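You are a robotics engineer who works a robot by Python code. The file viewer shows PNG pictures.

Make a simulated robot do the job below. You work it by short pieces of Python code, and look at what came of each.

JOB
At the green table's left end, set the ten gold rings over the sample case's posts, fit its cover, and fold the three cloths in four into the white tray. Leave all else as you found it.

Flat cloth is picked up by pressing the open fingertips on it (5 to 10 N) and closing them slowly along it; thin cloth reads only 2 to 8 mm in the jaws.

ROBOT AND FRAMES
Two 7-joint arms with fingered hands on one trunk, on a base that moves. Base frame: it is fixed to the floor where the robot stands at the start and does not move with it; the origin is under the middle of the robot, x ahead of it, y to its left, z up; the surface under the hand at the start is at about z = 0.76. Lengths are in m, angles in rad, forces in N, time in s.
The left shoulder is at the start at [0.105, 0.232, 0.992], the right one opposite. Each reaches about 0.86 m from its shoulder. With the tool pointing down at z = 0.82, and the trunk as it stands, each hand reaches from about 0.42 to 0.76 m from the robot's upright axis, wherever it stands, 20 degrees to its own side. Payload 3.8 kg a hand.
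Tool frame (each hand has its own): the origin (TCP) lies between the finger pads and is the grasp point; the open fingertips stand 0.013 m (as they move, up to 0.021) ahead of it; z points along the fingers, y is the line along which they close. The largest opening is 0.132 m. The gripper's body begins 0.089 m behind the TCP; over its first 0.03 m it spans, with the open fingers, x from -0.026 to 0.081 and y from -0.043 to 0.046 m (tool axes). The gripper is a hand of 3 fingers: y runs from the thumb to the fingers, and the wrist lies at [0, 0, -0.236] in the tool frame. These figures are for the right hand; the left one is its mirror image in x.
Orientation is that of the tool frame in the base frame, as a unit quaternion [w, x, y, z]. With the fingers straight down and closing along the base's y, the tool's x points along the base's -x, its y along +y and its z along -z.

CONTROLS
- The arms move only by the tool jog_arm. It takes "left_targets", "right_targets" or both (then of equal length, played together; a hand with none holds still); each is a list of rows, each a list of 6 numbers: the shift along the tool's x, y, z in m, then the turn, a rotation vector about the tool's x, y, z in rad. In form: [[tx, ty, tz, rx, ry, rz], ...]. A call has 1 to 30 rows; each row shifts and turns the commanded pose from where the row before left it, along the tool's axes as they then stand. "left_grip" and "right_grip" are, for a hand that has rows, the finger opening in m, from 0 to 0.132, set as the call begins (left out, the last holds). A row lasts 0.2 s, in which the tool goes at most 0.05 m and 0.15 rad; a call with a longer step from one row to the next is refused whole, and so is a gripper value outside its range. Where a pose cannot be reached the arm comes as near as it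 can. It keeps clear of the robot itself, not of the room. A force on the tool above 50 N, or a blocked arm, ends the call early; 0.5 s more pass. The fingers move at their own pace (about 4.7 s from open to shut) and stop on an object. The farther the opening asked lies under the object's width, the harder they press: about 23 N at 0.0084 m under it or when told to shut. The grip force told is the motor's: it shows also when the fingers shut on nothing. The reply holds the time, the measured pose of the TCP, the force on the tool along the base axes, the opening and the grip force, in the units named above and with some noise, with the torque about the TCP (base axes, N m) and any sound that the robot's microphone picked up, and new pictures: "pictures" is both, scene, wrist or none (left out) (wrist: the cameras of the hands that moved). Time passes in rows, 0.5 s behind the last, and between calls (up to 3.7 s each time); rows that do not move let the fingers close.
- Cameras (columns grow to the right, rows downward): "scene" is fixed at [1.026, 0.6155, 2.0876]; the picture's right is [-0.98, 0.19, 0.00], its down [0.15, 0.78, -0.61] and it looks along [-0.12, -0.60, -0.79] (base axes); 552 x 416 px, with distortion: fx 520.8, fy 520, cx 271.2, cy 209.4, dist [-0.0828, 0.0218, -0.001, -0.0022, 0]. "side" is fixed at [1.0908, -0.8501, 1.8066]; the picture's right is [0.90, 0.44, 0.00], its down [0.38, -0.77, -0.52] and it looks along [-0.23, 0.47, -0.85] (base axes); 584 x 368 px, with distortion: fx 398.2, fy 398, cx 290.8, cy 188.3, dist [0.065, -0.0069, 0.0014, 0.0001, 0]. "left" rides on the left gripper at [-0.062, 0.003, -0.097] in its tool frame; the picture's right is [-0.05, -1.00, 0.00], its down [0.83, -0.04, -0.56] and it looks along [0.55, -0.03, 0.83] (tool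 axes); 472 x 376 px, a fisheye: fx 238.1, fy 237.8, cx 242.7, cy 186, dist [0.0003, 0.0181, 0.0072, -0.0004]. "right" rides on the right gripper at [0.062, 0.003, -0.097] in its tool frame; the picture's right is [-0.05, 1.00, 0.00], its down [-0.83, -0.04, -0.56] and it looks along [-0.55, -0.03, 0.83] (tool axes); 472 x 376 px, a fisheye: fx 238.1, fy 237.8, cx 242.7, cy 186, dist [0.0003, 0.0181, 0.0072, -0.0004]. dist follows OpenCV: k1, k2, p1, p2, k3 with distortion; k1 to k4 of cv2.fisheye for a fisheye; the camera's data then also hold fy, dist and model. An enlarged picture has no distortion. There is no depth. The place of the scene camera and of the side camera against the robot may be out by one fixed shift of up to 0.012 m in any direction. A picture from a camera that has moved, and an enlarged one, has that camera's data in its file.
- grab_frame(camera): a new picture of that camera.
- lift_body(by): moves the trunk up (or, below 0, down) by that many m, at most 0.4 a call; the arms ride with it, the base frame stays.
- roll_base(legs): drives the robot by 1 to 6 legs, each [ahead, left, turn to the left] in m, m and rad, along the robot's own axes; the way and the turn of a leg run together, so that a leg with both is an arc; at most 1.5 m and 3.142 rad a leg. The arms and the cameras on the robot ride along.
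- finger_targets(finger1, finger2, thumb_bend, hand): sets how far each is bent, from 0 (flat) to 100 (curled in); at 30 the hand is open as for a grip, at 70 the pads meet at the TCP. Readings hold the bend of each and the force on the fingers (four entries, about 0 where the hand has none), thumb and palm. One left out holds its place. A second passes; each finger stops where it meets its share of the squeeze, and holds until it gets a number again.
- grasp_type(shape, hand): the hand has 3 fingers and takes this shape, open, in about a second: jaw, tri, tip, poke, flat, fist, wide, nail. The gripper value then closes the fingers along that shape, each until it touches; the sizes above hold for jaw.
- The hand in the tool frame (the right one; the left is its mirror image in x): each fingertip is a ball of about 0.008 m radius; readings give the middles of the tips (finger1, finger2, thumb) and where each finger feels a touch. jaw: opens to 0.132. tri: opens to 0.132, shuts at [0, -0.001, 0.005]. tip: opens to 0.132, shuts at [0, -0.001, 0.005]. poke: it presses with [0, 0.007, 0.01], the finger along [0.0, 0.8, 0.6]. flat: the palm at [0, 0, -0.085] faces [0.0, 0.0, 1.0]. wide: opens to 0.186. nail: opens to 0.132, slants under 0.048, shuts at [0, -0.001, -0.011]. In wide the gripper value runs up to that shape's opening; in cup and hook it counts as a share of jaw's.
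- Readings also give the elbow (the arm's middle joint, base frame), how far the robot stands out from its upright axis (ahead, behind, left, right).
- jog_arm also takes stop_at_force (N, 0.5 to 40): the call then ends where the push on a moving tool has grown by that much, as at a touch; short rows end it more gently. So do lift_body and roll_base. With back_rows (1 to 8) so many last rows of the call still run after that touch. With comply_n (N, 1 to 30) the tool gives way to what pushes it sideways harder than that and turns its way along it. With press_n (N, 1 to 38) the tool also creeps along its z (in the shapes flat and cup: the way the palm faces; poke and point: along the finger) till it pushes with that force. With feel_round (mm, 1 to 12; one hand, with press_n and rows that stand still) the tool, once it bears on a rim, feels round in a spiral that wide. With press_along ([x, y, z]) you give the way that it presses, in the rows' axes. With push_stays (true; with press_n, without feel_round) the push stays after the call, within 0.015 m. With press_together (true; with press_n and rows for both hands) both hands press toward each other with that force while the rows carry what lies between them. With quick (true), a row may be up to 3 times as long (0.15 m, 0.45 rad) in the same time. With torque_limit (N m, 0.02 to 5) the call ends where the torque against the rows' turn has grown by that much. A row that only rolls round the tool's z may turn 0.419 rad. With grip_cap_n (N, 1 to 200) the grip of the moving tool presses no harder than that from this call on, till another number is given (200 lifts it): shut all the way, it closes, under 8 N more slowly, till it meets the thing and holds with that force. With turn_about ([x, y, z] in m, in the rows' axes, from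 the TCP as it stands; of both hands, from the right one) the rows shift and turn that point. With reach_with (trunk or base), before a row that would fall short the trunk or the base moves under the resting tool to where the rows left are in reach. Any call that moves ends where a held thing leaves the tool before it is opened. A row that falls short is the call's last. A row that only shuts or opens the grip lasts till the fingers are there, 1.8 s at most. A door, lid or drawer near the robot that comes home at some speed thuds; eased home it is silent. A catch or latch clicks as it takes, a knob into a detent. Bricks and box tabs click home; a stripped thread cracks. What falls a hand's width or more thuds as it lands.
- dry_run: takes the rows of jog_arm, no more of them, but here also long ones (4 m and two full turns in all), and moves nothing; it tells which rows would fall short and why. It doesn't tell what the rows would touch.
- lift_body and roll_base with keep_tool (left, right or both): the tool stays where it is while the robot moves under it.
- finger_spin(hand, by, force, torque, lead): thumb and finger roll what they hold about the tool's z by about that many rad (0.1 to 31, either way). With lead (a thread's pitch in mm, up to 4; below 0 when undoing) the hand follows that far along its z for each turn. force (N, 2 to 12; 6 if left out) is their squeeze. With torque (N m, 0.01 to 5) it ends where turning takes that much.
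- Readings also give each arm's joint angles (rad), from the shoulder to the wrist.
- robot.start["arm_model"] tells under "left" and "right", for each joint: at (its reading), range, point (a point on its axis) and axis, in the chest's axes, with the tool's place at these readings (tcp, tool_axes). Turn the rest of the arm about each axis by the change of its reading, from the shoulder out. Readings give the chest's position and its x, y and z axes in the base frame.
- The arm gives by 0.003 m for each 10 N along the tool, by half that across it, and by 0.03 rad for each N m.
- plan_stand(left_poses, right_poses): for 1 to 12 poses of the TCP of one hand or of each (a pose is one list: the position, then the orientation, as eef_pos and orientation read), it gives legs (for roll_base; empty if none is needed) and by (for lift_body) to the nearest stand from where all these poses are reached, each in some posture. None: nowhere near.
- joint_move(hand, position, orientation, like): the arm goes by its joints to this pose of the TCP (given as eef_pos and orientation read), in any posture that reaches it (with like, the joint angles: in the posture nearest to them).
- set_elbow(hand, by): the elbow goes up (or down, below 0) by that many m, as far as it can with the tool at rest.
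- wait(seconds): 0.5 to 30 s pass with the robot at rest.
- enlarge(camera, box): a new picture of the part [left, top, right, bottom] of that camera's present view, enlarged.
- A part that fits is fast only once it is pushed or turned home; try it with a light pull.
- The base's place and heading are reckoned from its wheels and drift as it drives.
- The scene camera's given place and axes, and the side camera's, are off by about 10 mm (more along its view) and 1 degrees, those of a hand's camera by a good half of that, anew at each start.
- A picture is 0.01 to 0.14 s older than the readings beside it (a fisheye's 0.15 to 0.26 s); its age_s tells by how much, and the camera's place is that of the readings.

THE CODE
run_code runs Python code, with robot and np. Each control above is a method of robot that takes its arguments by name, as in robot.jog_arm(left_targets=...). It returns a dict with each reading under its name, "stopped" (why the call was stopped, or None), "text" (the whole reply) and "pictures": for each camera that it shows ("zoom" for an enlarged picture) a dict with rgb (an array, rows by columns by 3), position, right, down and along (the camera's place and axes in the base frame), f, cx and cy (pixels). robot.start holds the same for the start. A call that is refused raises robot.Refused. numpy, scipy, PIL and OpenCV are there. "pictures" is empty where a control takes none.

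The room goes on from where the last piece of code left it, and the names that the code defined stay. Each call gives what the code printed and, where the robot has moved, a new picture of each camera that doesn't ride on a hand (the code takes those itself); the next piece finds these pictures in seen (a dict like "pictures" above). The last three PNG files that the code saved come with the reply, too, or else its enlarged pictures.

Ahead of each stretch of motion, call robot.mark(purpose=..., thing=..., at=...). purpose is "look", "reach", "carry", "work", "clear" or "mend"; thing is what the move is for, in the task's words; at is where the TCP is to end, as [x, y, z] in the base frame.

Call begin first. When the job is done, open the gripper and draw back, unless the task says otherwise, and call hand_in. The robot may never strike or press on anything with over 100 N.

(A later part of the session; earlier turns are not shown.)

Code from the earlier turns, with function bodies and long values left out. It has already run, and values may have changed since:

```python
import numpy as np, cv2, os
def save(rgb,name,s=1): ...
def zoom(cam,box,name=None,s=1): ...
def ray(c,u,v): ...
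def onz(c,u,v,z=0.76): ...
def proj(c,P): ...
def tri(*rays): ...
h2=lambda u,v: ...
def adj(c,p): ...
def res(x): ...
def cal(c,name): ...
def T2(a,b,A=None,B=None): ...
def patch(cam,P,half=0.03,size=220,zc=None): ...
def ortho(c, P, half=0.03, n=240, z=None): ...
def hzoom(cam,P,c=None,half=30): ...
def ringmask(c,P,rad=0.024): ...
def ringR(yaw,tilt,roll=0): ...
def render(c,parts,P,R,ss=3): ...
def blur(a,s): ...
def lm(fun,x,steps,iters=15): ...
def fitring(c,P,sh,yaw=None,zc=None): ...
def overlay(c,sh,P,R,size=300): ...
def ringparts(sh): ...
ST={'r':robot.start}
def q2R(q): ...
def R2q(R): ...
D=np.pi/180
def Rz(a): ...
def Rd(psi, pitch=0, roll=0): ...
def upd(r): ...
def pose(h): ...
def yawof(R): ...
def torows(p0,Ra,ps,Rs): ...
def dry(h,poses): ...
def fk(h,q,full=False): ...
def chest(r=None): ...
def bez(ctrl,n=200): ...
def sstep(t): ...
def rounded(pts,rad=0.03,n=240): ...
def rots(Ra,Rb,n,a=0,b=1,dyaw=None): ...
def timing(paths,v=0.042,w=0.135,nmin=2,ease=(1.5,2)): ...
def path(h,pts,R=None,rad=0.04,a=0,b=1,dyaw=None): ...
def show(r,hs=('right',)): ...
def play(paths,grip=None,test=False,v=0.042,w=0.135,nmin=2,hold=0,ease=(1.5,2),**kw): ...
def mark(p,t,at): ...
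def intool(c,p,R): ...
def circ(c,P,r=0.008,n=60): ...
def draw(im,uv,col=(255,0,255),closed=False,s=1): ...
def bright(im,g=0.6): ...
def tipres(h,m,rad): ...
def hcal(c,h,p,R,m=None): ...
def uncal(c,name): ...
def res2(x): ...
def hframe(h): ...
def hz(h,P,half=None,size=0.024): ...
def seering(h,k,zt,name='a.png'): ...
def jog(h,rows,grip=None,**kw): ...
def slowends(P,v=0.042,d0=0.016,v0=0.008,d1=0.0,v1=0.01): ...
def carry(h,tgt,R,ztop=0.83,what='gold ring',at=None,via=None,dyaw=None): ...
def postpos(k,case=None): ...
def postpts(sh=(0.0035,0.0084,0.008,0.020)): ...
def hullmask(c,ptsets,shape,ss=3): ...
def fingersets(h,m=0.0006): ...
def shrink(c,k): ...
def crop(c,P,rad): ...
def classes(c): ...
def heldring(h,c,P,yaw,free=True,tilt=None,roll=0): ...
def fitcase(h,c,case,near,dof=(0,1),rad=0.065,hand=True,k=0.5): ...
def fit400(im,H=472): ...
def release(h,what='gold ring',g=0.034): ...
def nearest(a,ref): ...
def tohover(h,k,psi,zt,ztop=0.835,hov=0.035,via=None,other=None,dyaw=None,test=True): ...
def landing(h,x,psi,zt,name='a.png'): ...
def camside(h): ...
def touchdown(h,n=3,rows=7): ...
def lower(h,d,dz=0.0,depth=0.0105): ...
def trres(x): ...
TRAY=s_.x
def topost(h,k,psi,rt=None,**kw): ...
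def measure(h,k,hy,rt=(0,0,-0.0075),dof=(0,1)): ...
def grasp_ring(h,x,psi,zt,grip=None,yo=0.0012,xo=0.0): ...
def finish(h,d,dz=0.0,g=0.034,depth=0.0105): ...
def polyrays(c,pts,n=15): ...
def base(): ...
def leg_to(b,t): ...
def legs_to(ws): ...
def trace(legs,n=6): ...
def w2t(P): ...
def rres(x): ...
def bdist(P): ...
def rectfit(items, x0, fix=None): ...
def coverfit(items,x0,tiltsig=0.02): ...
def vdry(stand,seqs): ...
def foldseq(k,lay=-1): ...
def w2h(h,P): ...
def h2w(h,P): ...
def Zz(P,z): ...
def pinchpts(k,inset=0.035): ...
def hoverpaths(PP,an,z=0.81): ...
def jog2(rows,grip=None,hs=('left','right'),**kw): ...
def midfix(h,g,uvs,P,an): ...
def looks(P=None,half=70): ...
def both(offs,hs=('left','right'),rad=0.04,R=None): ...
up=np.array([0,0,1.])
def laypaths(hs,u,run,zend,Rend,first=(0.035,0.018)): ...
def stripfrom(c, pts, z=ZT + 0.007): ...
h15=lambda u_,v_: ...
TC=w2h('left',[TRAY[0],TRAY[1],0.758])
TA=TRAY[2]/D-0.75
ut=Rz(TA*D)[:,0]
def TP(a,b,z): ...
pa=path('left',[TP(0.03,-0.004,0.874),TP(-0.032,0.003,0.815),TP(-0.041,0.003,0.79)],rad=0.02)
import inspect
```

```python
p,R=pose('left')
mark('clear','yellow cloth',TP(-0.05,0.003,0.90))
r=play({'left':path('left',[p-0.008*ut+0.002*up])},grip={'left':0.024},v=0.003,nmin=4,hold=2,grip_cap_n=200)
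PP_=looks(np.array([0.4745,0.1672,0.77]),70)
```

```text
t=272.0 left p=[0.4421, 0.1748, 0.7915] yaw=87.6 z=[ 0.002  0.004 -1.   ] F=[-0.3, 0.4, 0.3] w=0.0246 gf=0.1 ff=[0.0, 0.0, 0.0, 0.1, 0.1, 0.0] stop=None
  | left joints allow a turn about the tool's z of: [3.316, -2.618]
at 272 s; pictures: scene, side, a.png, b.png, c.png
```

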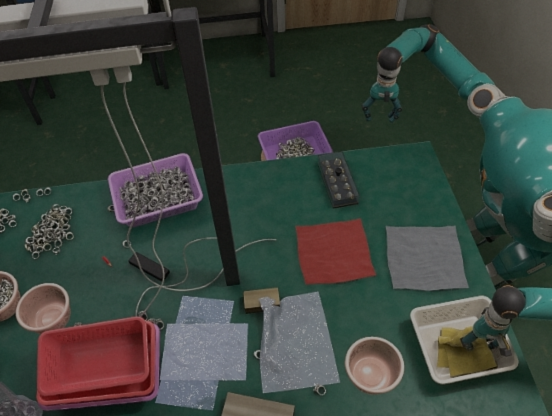

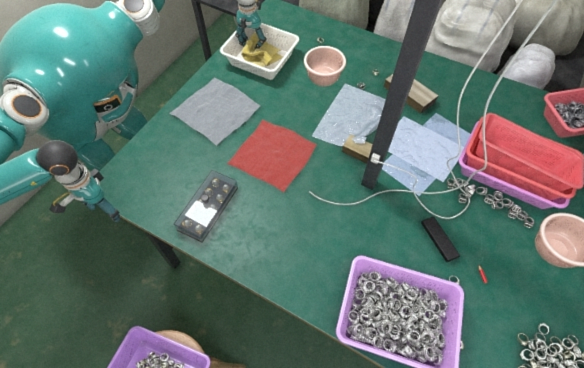

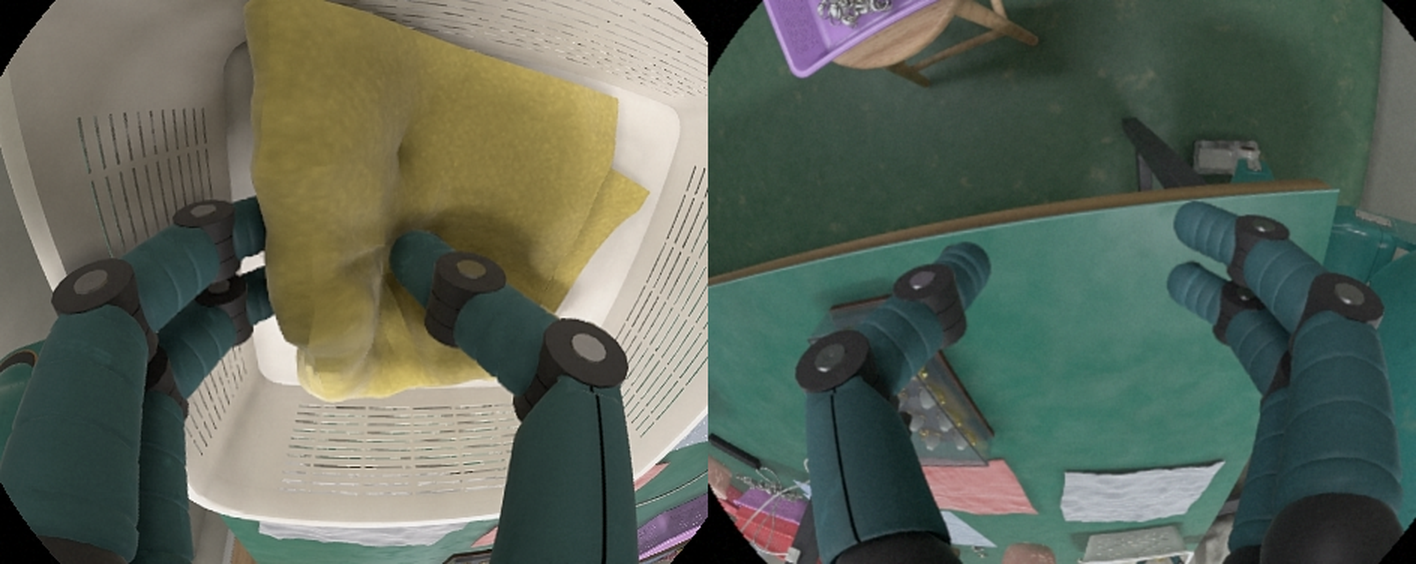

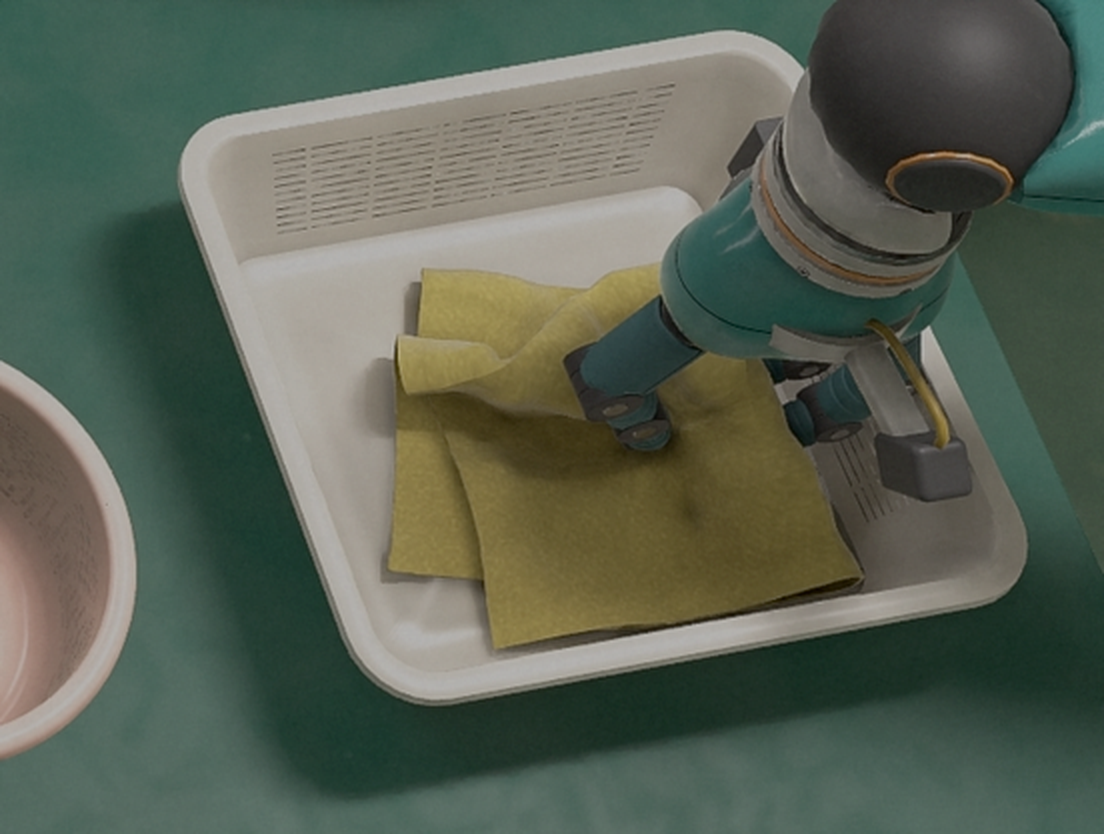

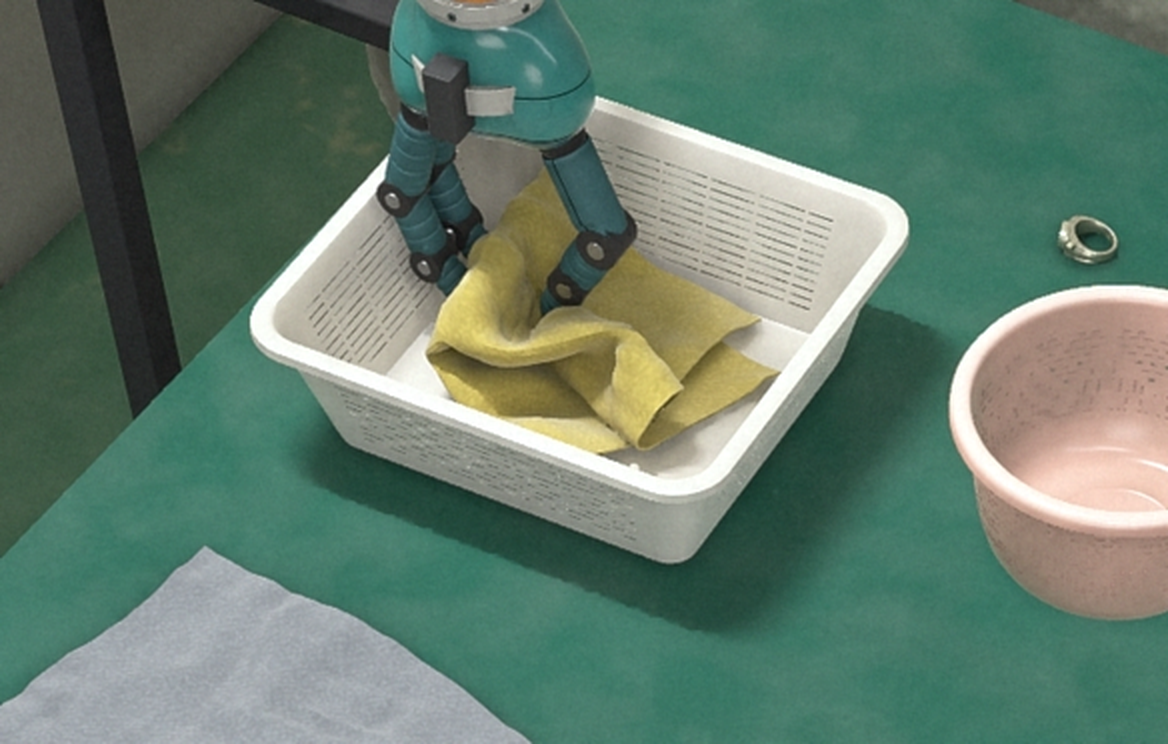

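```python
p,R=pose('left')
r=play({'left':path('left',[p-0.011*ut+0.018*up,p-0.011*ut+0.05*up,TP(-0.03,-0.01,0.88)],rad=0.02)},v=0.02)
PP_=looks(np.array([0.4745,0.1672,0.77]),70)
```

```text
t=273.9 left p=[0.4591, 0.16, 0.8816] yaw=87.6 z=[ 0.003  0.006 -1.   ] F=[-0.5, 0.5, 0.0] w=0.0246 gf=0.1 ff=[0.1, 0.0, 0.0, 0.0, 0.1, 0.1] stop=None
  | left joints allow a turn about the tool's z of: [3.316, -2.618]
at 274 s; pictures: scene, side, a.png, b.png, c.png
```

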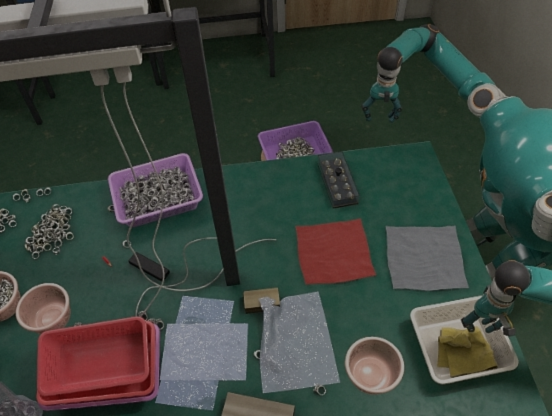

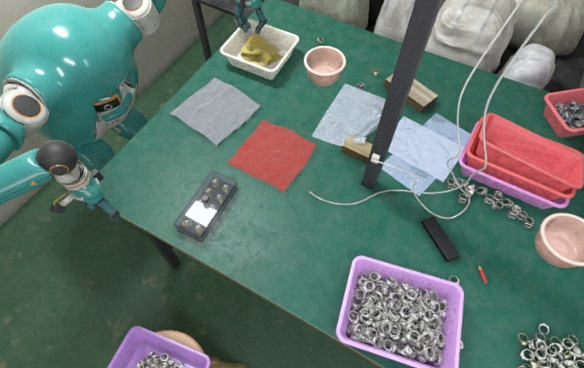

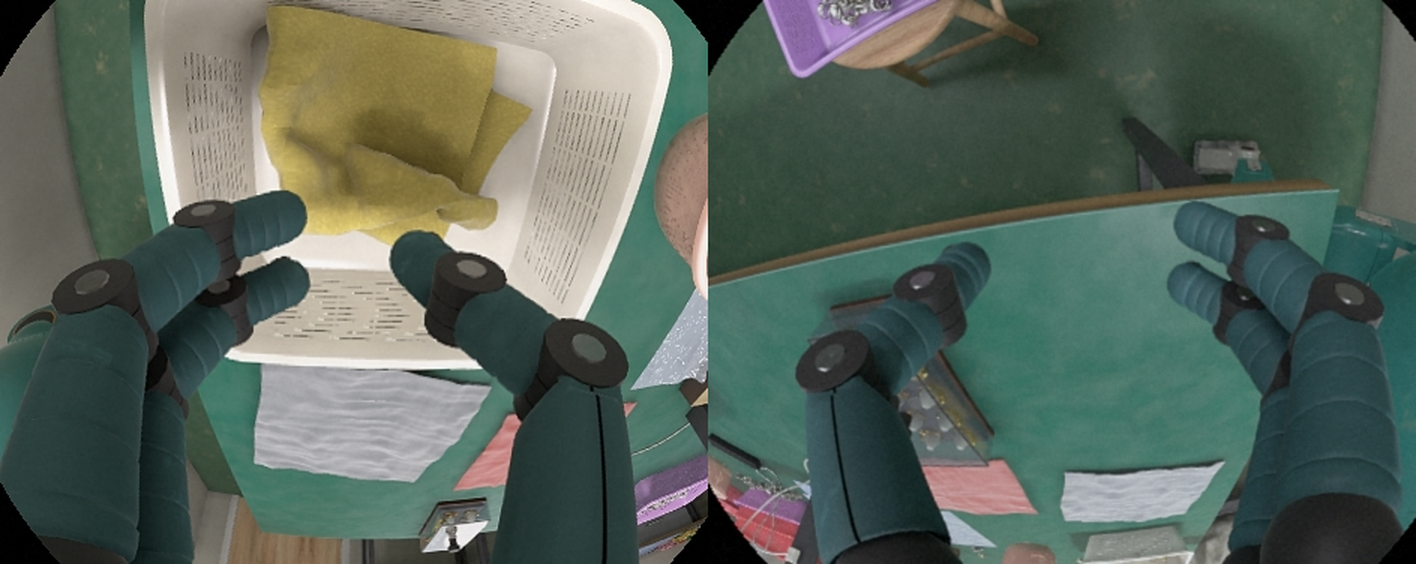

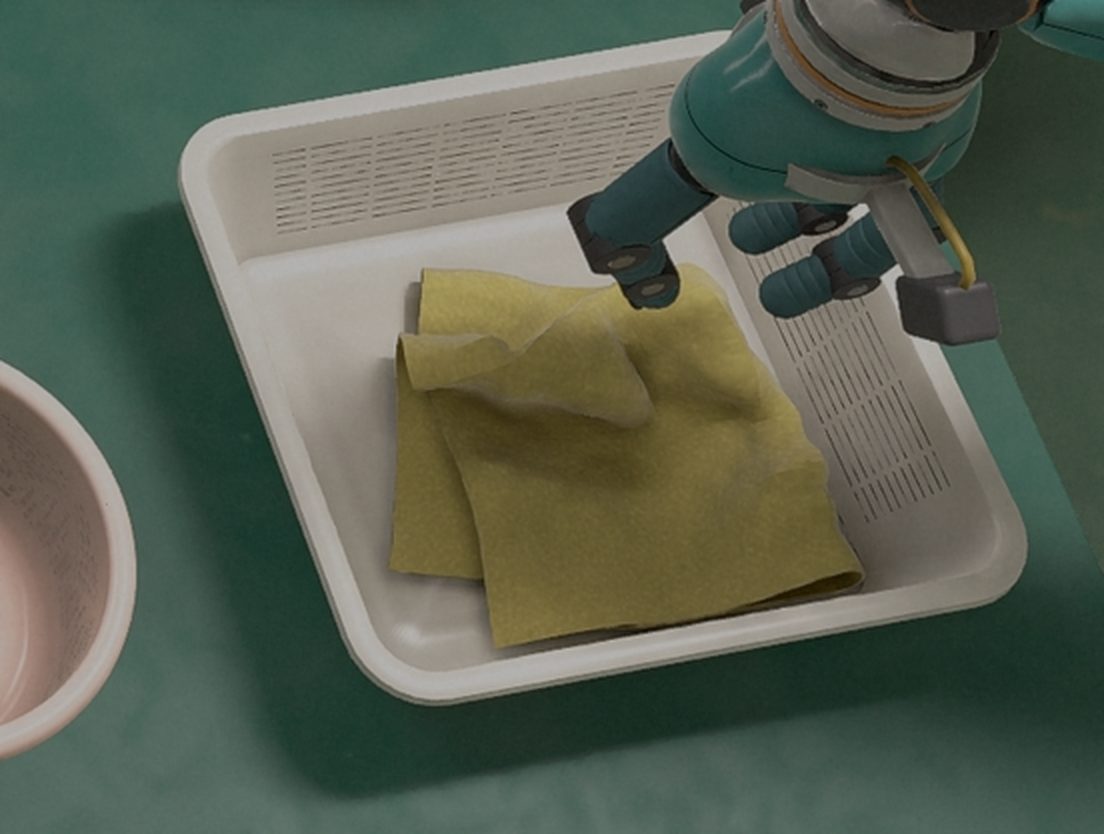

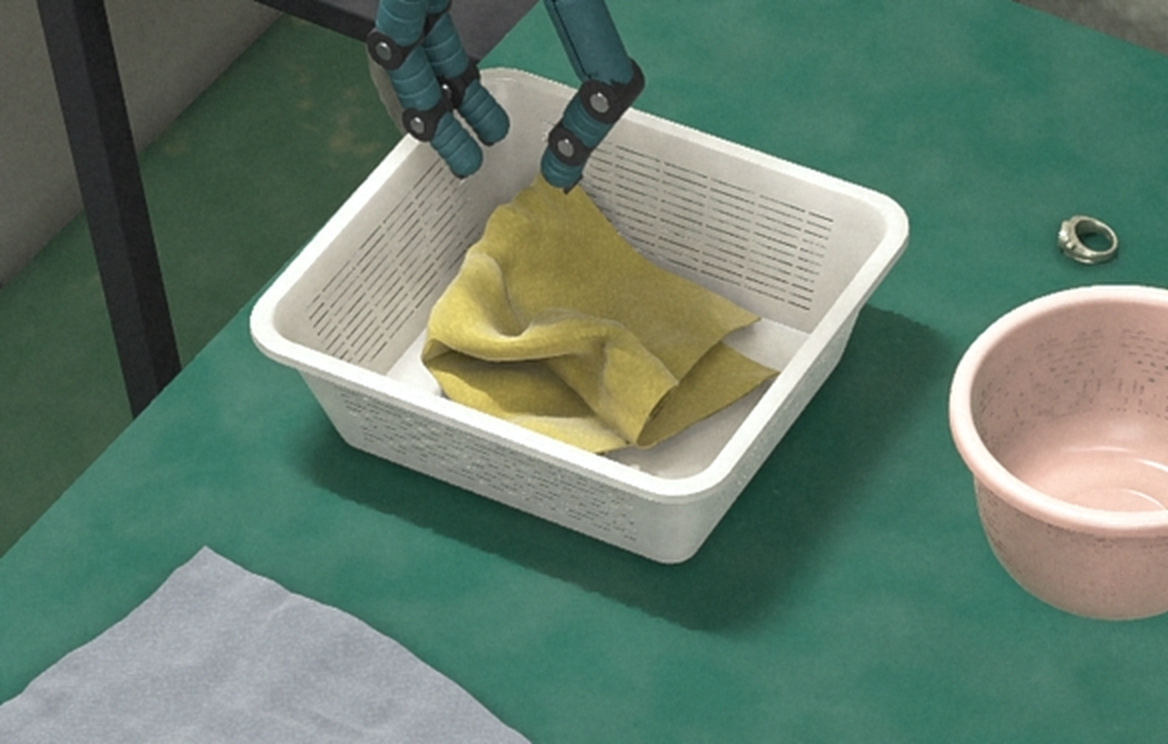

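```python
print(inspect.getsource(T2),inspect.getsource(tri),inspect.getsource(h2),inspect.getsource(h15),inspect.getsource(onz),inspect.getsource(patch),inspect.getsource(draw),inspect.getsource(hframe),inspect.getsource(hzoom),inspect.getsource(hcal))
sc,sd,gL,gR=PP_
tw=np.array([0.4745,0.1672,0]);Rt=Rz(-1.8*D)
for nm,A,B in [('L4 corner',(495,647),(760,320)),('L3 corner',(390,570),(779,373)),('loop low',(400,336),(640,447)),('loop top',(415,389),(678,385)),('fold2 +y',(863,578),(545,178)),('fold2 -y',(700,265),(425,355)),('apex',(560,405),(610,322))]:
    print(nm,end=' ');X=T2(sc,sd,A,B);print(X)
```

```text
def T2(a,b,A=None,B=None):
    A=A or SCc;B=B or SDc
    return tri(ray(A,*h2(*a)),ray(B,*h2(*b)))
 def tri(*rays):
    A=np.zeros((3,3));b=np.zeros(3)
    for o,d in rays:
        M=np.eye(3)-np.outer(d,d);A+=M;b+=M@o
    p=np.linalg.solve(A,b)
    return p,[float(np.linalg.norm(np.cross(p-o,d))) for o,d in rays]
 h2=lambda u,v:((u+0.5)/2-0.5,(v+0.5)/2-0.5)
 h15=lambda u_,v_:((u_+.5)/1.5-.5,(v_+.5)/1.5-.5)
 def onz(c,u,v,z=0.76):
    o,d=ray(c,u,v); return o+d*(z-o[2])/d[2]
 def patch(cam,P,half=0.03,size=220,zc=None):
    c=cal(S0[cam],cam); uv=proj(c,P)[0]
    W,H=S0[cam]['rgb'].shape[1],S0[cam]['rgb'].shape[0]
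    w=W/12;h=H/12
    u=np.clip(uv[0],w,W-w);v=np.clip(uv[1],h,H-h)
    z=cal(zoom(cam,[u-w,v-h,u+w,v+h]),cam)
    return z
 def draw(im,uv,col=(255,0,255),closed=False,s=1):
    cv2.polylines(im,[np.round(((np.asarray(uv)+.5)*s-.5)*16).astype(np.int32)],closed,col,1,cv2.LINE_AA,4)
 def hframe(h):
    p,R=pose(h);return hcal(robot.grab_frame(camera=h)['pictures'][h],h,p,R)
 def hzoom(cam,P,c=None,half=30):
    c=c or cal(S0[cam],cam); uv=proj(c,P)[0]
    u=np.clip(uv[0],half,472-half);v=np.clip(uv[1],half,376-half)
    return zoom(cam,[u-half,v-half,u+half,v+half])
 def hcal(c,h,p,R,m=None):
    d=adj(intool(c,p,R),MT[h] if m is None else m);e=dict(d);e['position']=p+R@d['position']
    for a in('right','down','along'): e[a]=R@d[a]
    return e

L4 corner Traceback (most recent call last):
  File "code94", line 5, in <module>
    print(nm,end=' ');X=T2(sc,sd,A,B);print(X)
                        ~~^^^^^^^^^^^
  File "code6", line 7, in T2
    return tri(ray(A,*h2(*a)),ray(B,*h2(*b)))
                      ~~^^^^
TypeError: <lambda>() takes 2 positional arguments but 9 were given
at 274 s; pictures: none, as the robot has not moved
```

```python
for nm,A,B in [('L4 corner',(495,647),(760,320)),('L3 corner',(390,570),(779,373)),('loop low',(400,336),(640,447)),('loop top',(415,389),(678,385)),('fold2 +y',(863,578),(545,178)),('fold2 -y',(700,265),(425,355)),('apex',(560,405),(610,322))]:
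    X,e=T2(A,B,sc,sd);print(nm,np.round((X-tw)@Rt,4),np.round(e,4))
print('L1/2 fold corner',np.round((onz(sc,*h2(423,269),0.764)-tw)@Rt,4))
z=hz('left',TP(0,0.01,0.77),110);save(bright(z['rgb'],0.9),'a.png',2)
z2=cal(zoom('side',[235,25,290,75]),'side');save(z2['rgb'],'c.png',2)
z3=cal(zoom('scene',[430,320,502,380]),'scene');save(bright(z3['rgb'],0.7),'b.png',2)
```

```text
L4 corner [0.0468 0.0734 0.7621] [0. 0.]
L3 corner [0.0731 0.0427 0.7656] [0.0001 0.0001]
loop low [ 0.0434 -0.0347  0.7731] [0.0014 0.0014]
loop top [ 0.0504 -0.0092  0.7899] [0.0002 0.0002]
fold2 +y [-0.0702  0.0819  0.7919] [0.0009 0.0009]
fold2 -y [-0.0654 -0.0369  0.7833] [0.0022 0.0022]
apex [0.0065 0.0074 0.7952] [0.0008 0.0008]
L1/2 fold corner [ 0.0211 -0.0615  0.764 ]
at 274 s; pictures: a.png, c.png, b.png
```

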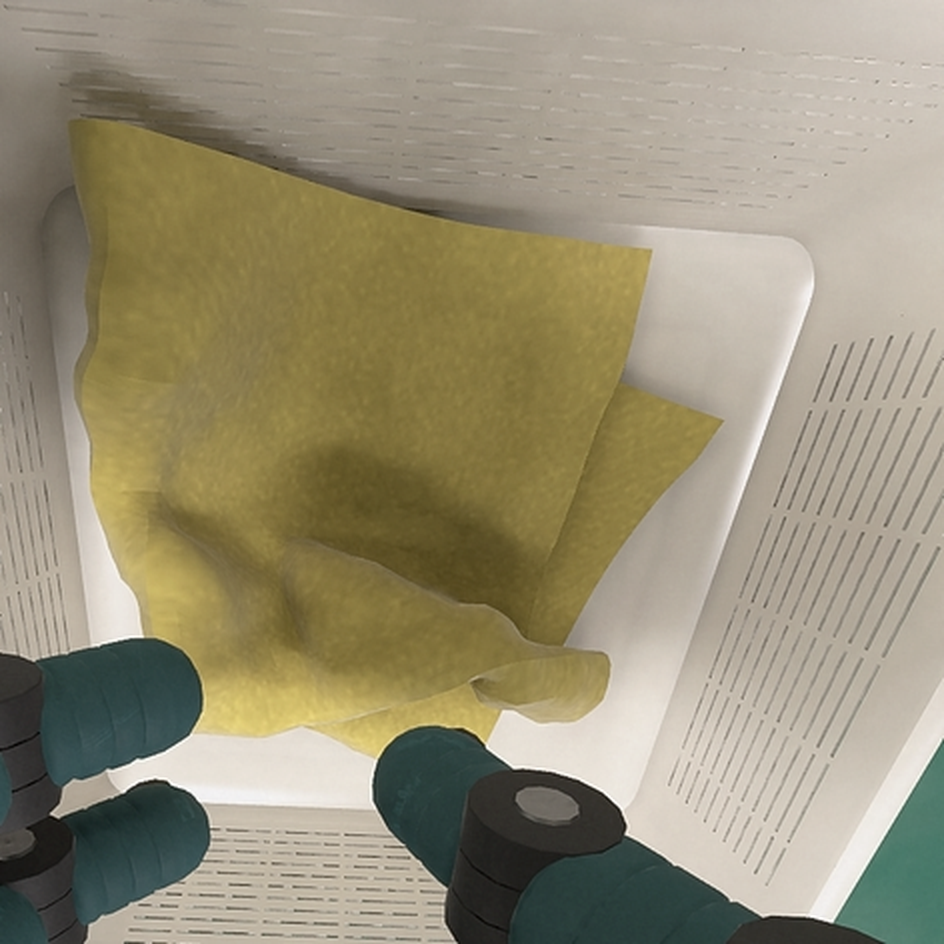

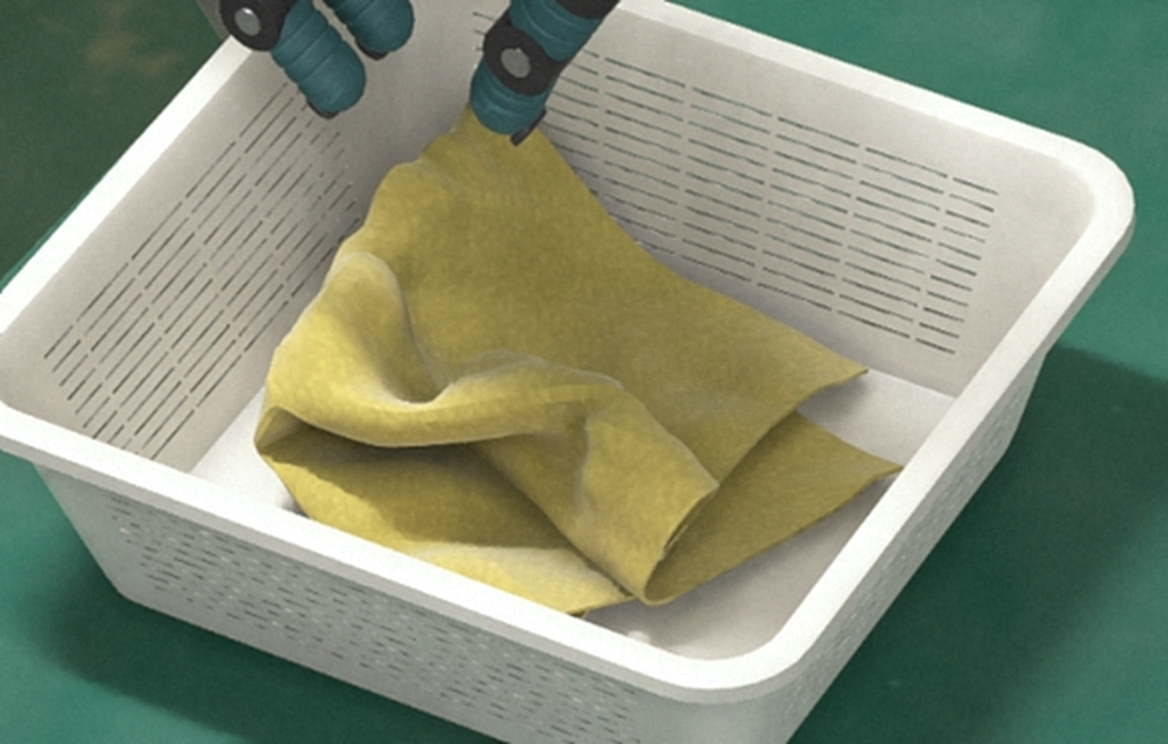

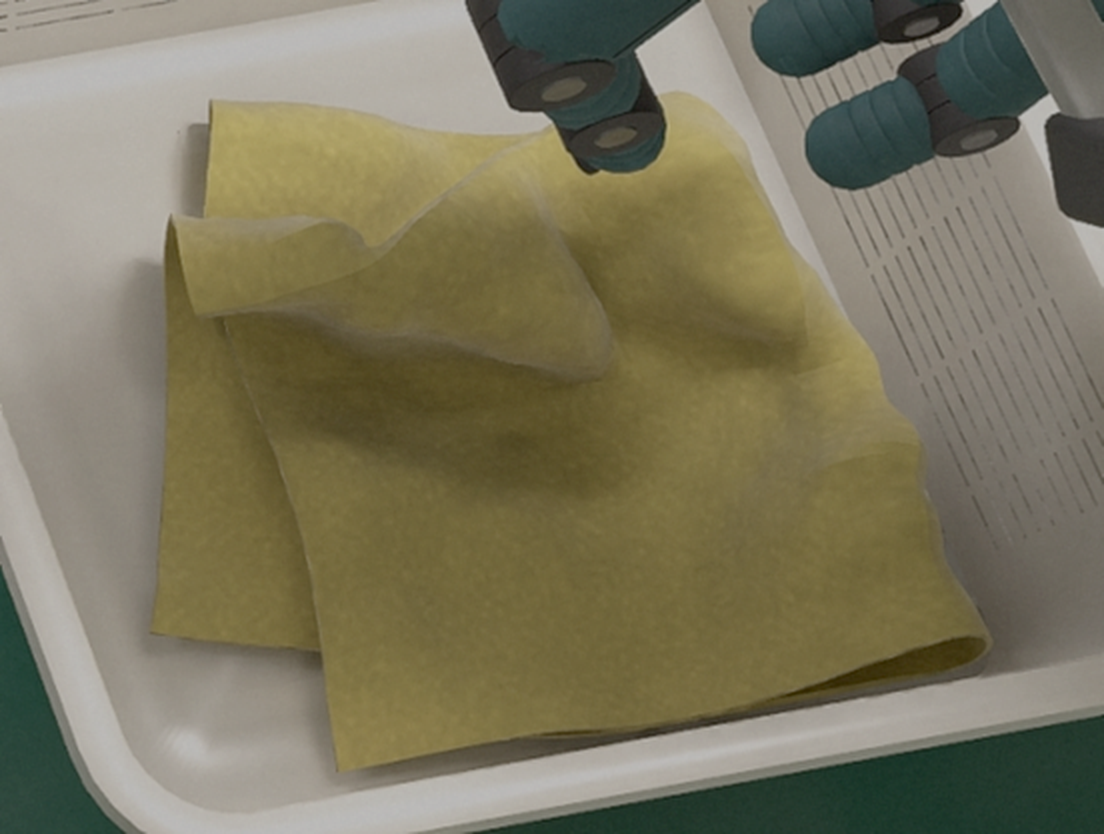

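```python
mark('work','yellow cloth: smooth the curled edge flat',TP(0.012,-0.048,0.784))
pa=path('left',[TP(0.02,0.046,0.83),TP(0.02,0.046,0.787)],rad=0.03)
print(play({'left':pa},test=True))
r=play({'left':pa},v=0.03)
r=play({'left':path('left',[TP(0.02,0.03,0.785),TP(0.012,-0.046,0.784)],rad=0.01)},v=0.011)
PP_=looks(np.array([0.4745,0.1672,0.77]),50)
```

```text
5 rows: every row is in reach
True
t=275.4 left p=[0.5117, 0.2136, 0.7857] yaw=87.6 z=[ 0.002  0.004 -1.   ] F=[-0.2, 0.3, 0.1] w=0.0246 gf=0.0 ff=[0.0, 0.1, 0.2, 0.0, 0.0, 0.1] stop=None
  | left joints allow a turn about the tool's z of: [3.142, -2.793]
t=278.1 left p=[0.4997, 0.1222, 0.7846] yaw=87.6 z=[ 0.003  0.006 -1.   ] F=[-0.2, 0.5, 0.0] w=0.0248 gf=0.1 ff=[0.0, 0.1, 0.0, 0.0, 0.1, 0.0] stop=None
  | left joints allow a turn about the tool's z of: [3.491, -2.443]
at 278 s; pictures: scene, side, a.png, b.png, c.png
```

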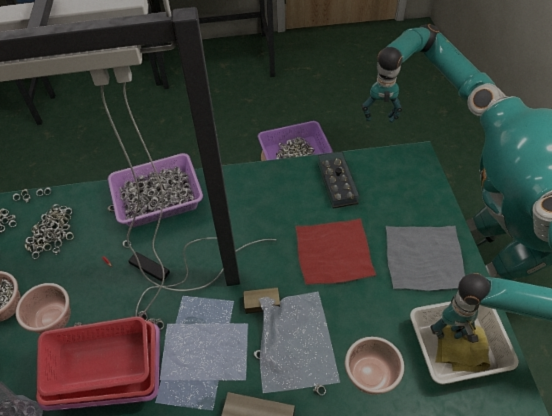

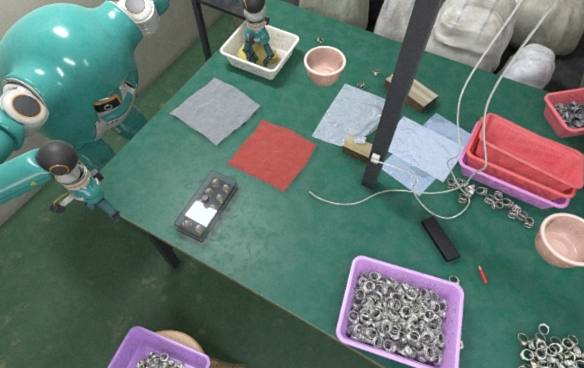

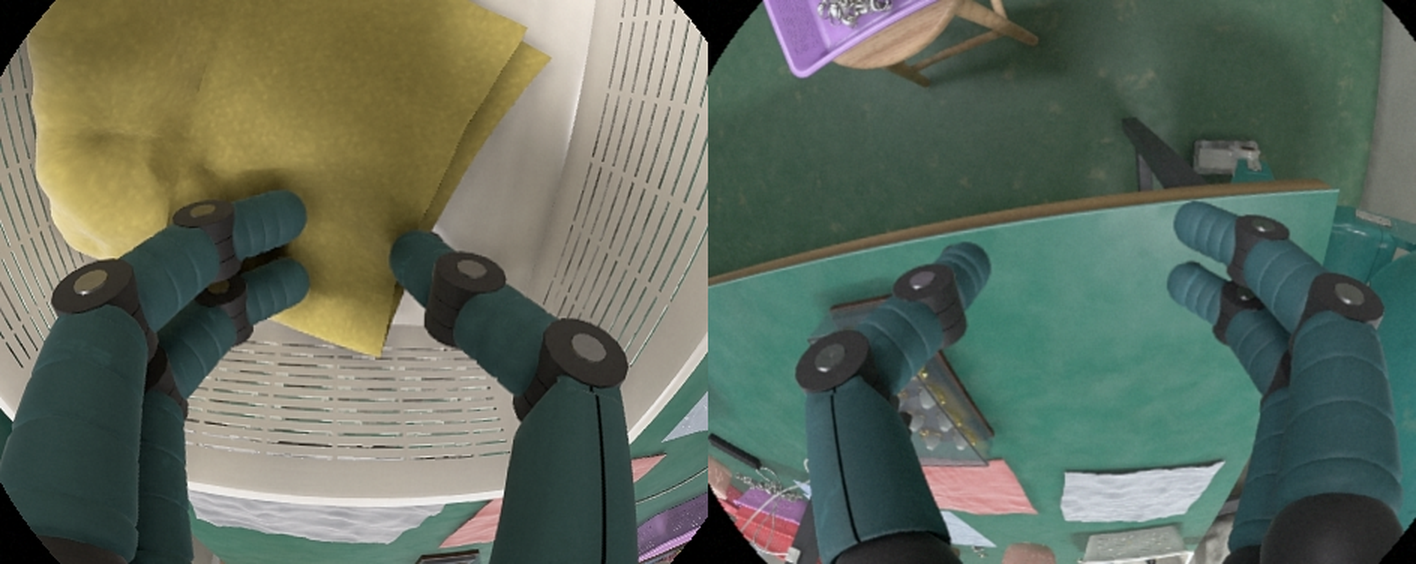

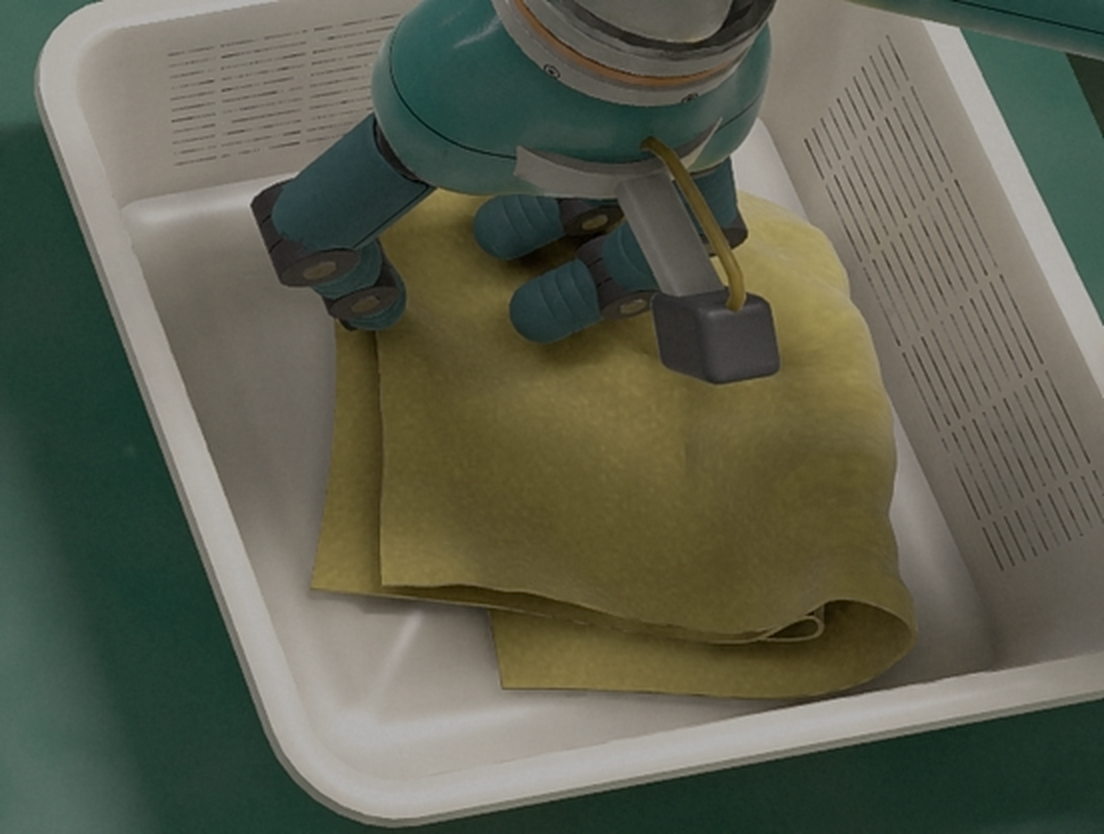

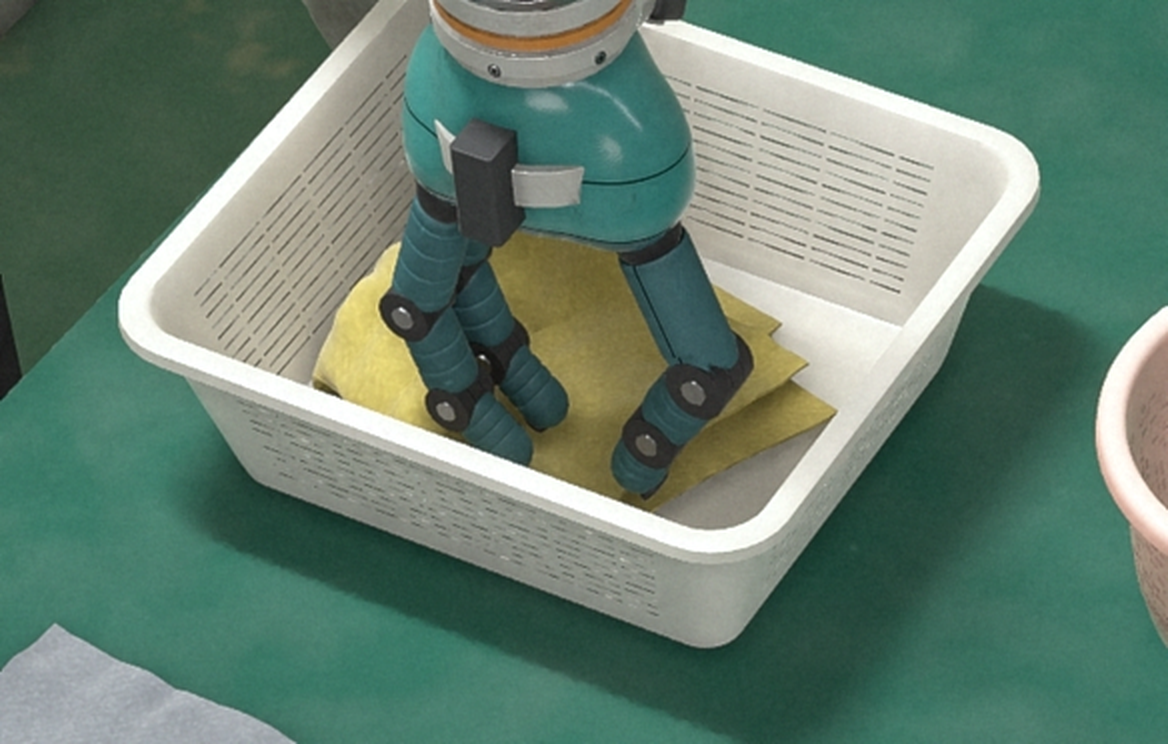

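```python
sc,sd,gL,gR=PP_
for nm,A,B in [('L4 corner',(382,585),(806,365)),('L3 corner',(312,588),(836,411)),('L2',(490,612),(780,325))]:
    X,e=T2(A,B,sc,sd);print(nm,np.round((X-tw)@Rt,4),np.round(e,4))
for nm,A,z in [('L1',(500,688),0.76),('fold2 +y',(915,635),0.775),('inner loop',(825,620),0.775)]:
    print(nm,np.round((onz(sc,*h2(*A),z)-tw)@Rt,4))
Rtl=Rz(TA*D)
for nm,A,z in [('L4',(527,29),0.769),('L3',(550,59),0.766),('top fold corner',(381,357),0.77),('fold2 -y',(70,245),0.78)]:
    print(nm,np.round((onz(gL,*h15(*A),z)-Zz(TC,0))@Rtl,4))
z3=cal(zoom('scene',[432,335,498,385]),'scene');save(bright(z3['rgb'],0.7),'b.png',2)
z2=cal(zoom('side',[240,30,290,70]),'side');save(z2['rgb'],'c.png',2)
```

```text
L4 corner [0.0587 0.0347 0.7724] [0.0002 0.0002]
L3 corner [0.0724 0.0293 0.7633] [0.0003 0.0003]
L2 [0.0393 0.047  0.7736] [0.003 0.003]
L1 [0.0357 0.0604 0.76  ]
fold2 +y [-0.0617  0.0703  0.775 ]
inner loop [-0.042   0.0629  0.775 ]
L4 [0.0587 0.0256 0.769 ]
L3 [0.069  0.0187 0.766 ]
top fold corner [ 0.0264 -0.0992  0.77  ]
fold2 -y [-0.0923 -0.0445  0.78  ]
at 278 s; pictures: b.png, c.png
```

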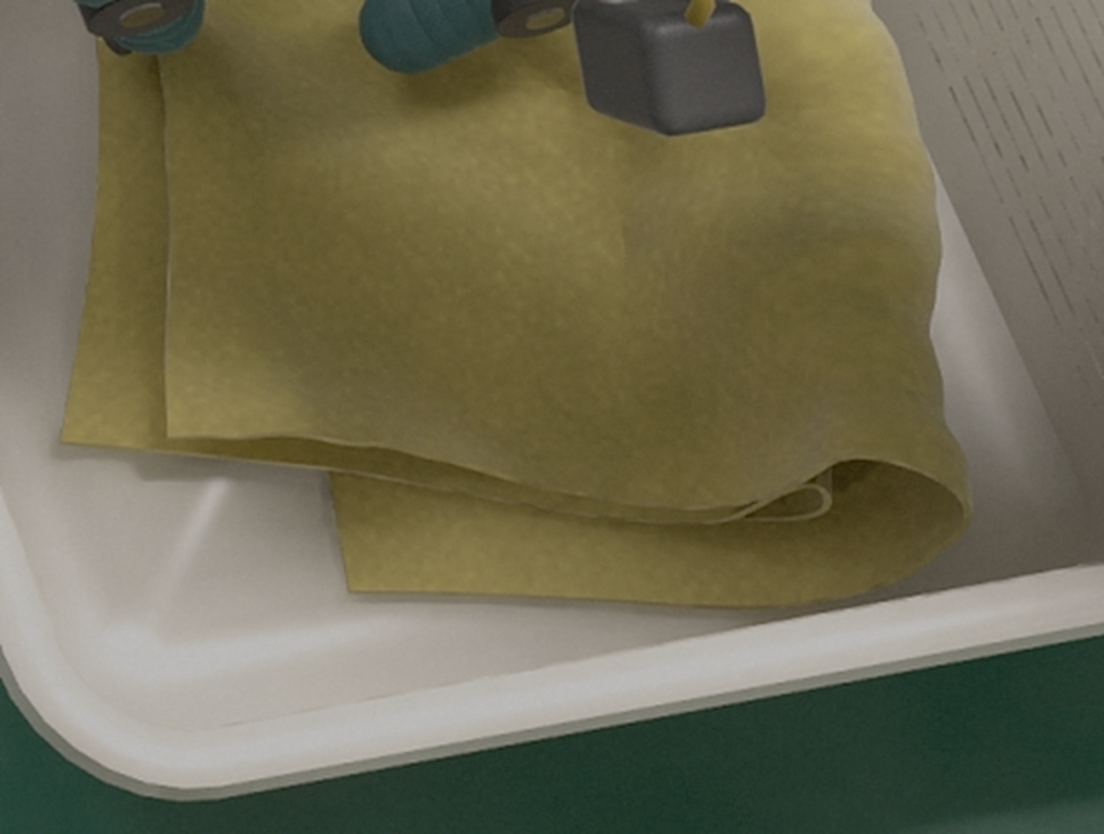

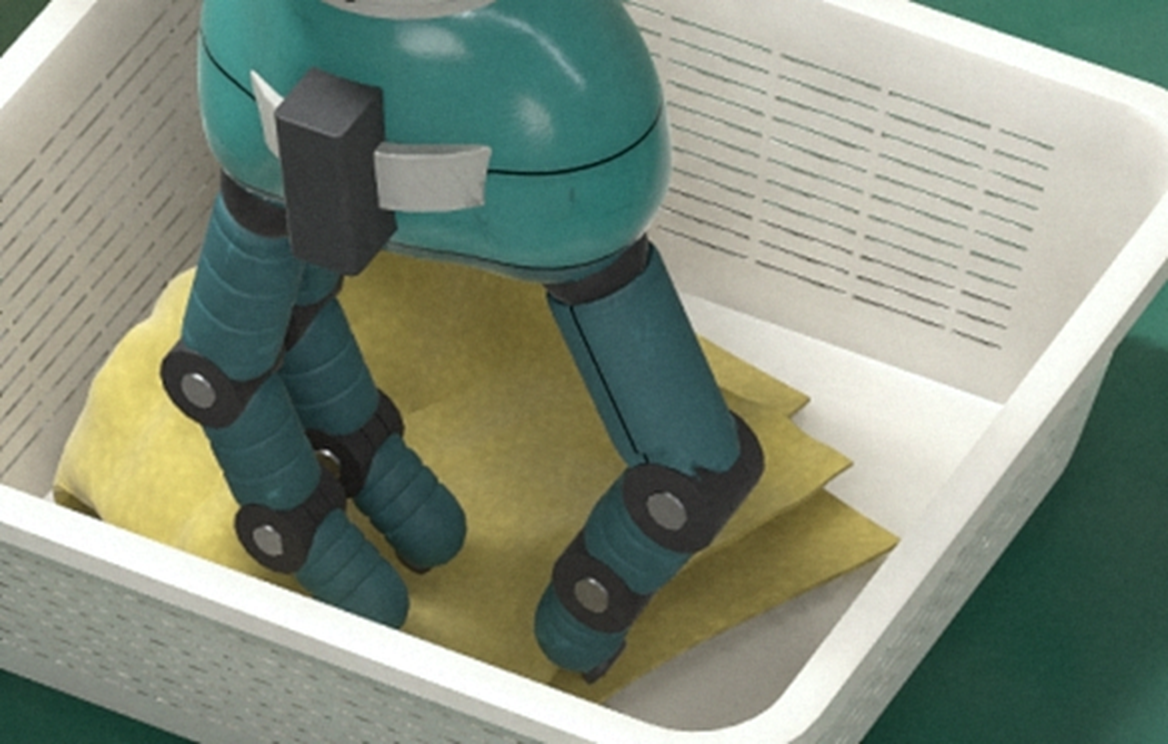

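```python
mark('reach','yellow cloth: top half, to square the corners',TP(0.046,0.002,0.80))
pa=path('left',[TP(0.012,-0.04,0.83),TP(0.03,-0.015,0.855),TP(0.046,0.002,0.835)],Rd(TA-16),rad=0.03,a=0.3,b=1)
ok=play({'left':pa},test=True)
if ok:
    r=play({'left':pa},v=0.03,w=0.145)
    PP_=looks(np.array([0.4745,0.1672,0.77]),45)
```

```text
17 rows: every row is in reach
t=281.8 left p=[0.536, 0.1689, 0.8346] yaw=-18.8 z=[-0.004 -0.001 -1.   ] F=[-0.2, 0.3, 0.0] w=0.0248 gf=0.0 ff=[0.1, 0.1, 0.0, 0.0, 0.1, 0.1] stop=None
  | left joints allow a turn about the tool's z of: [1.396, -4.363]
at 282 s; pictures: scene, side, a.png, b.png, c.png
```

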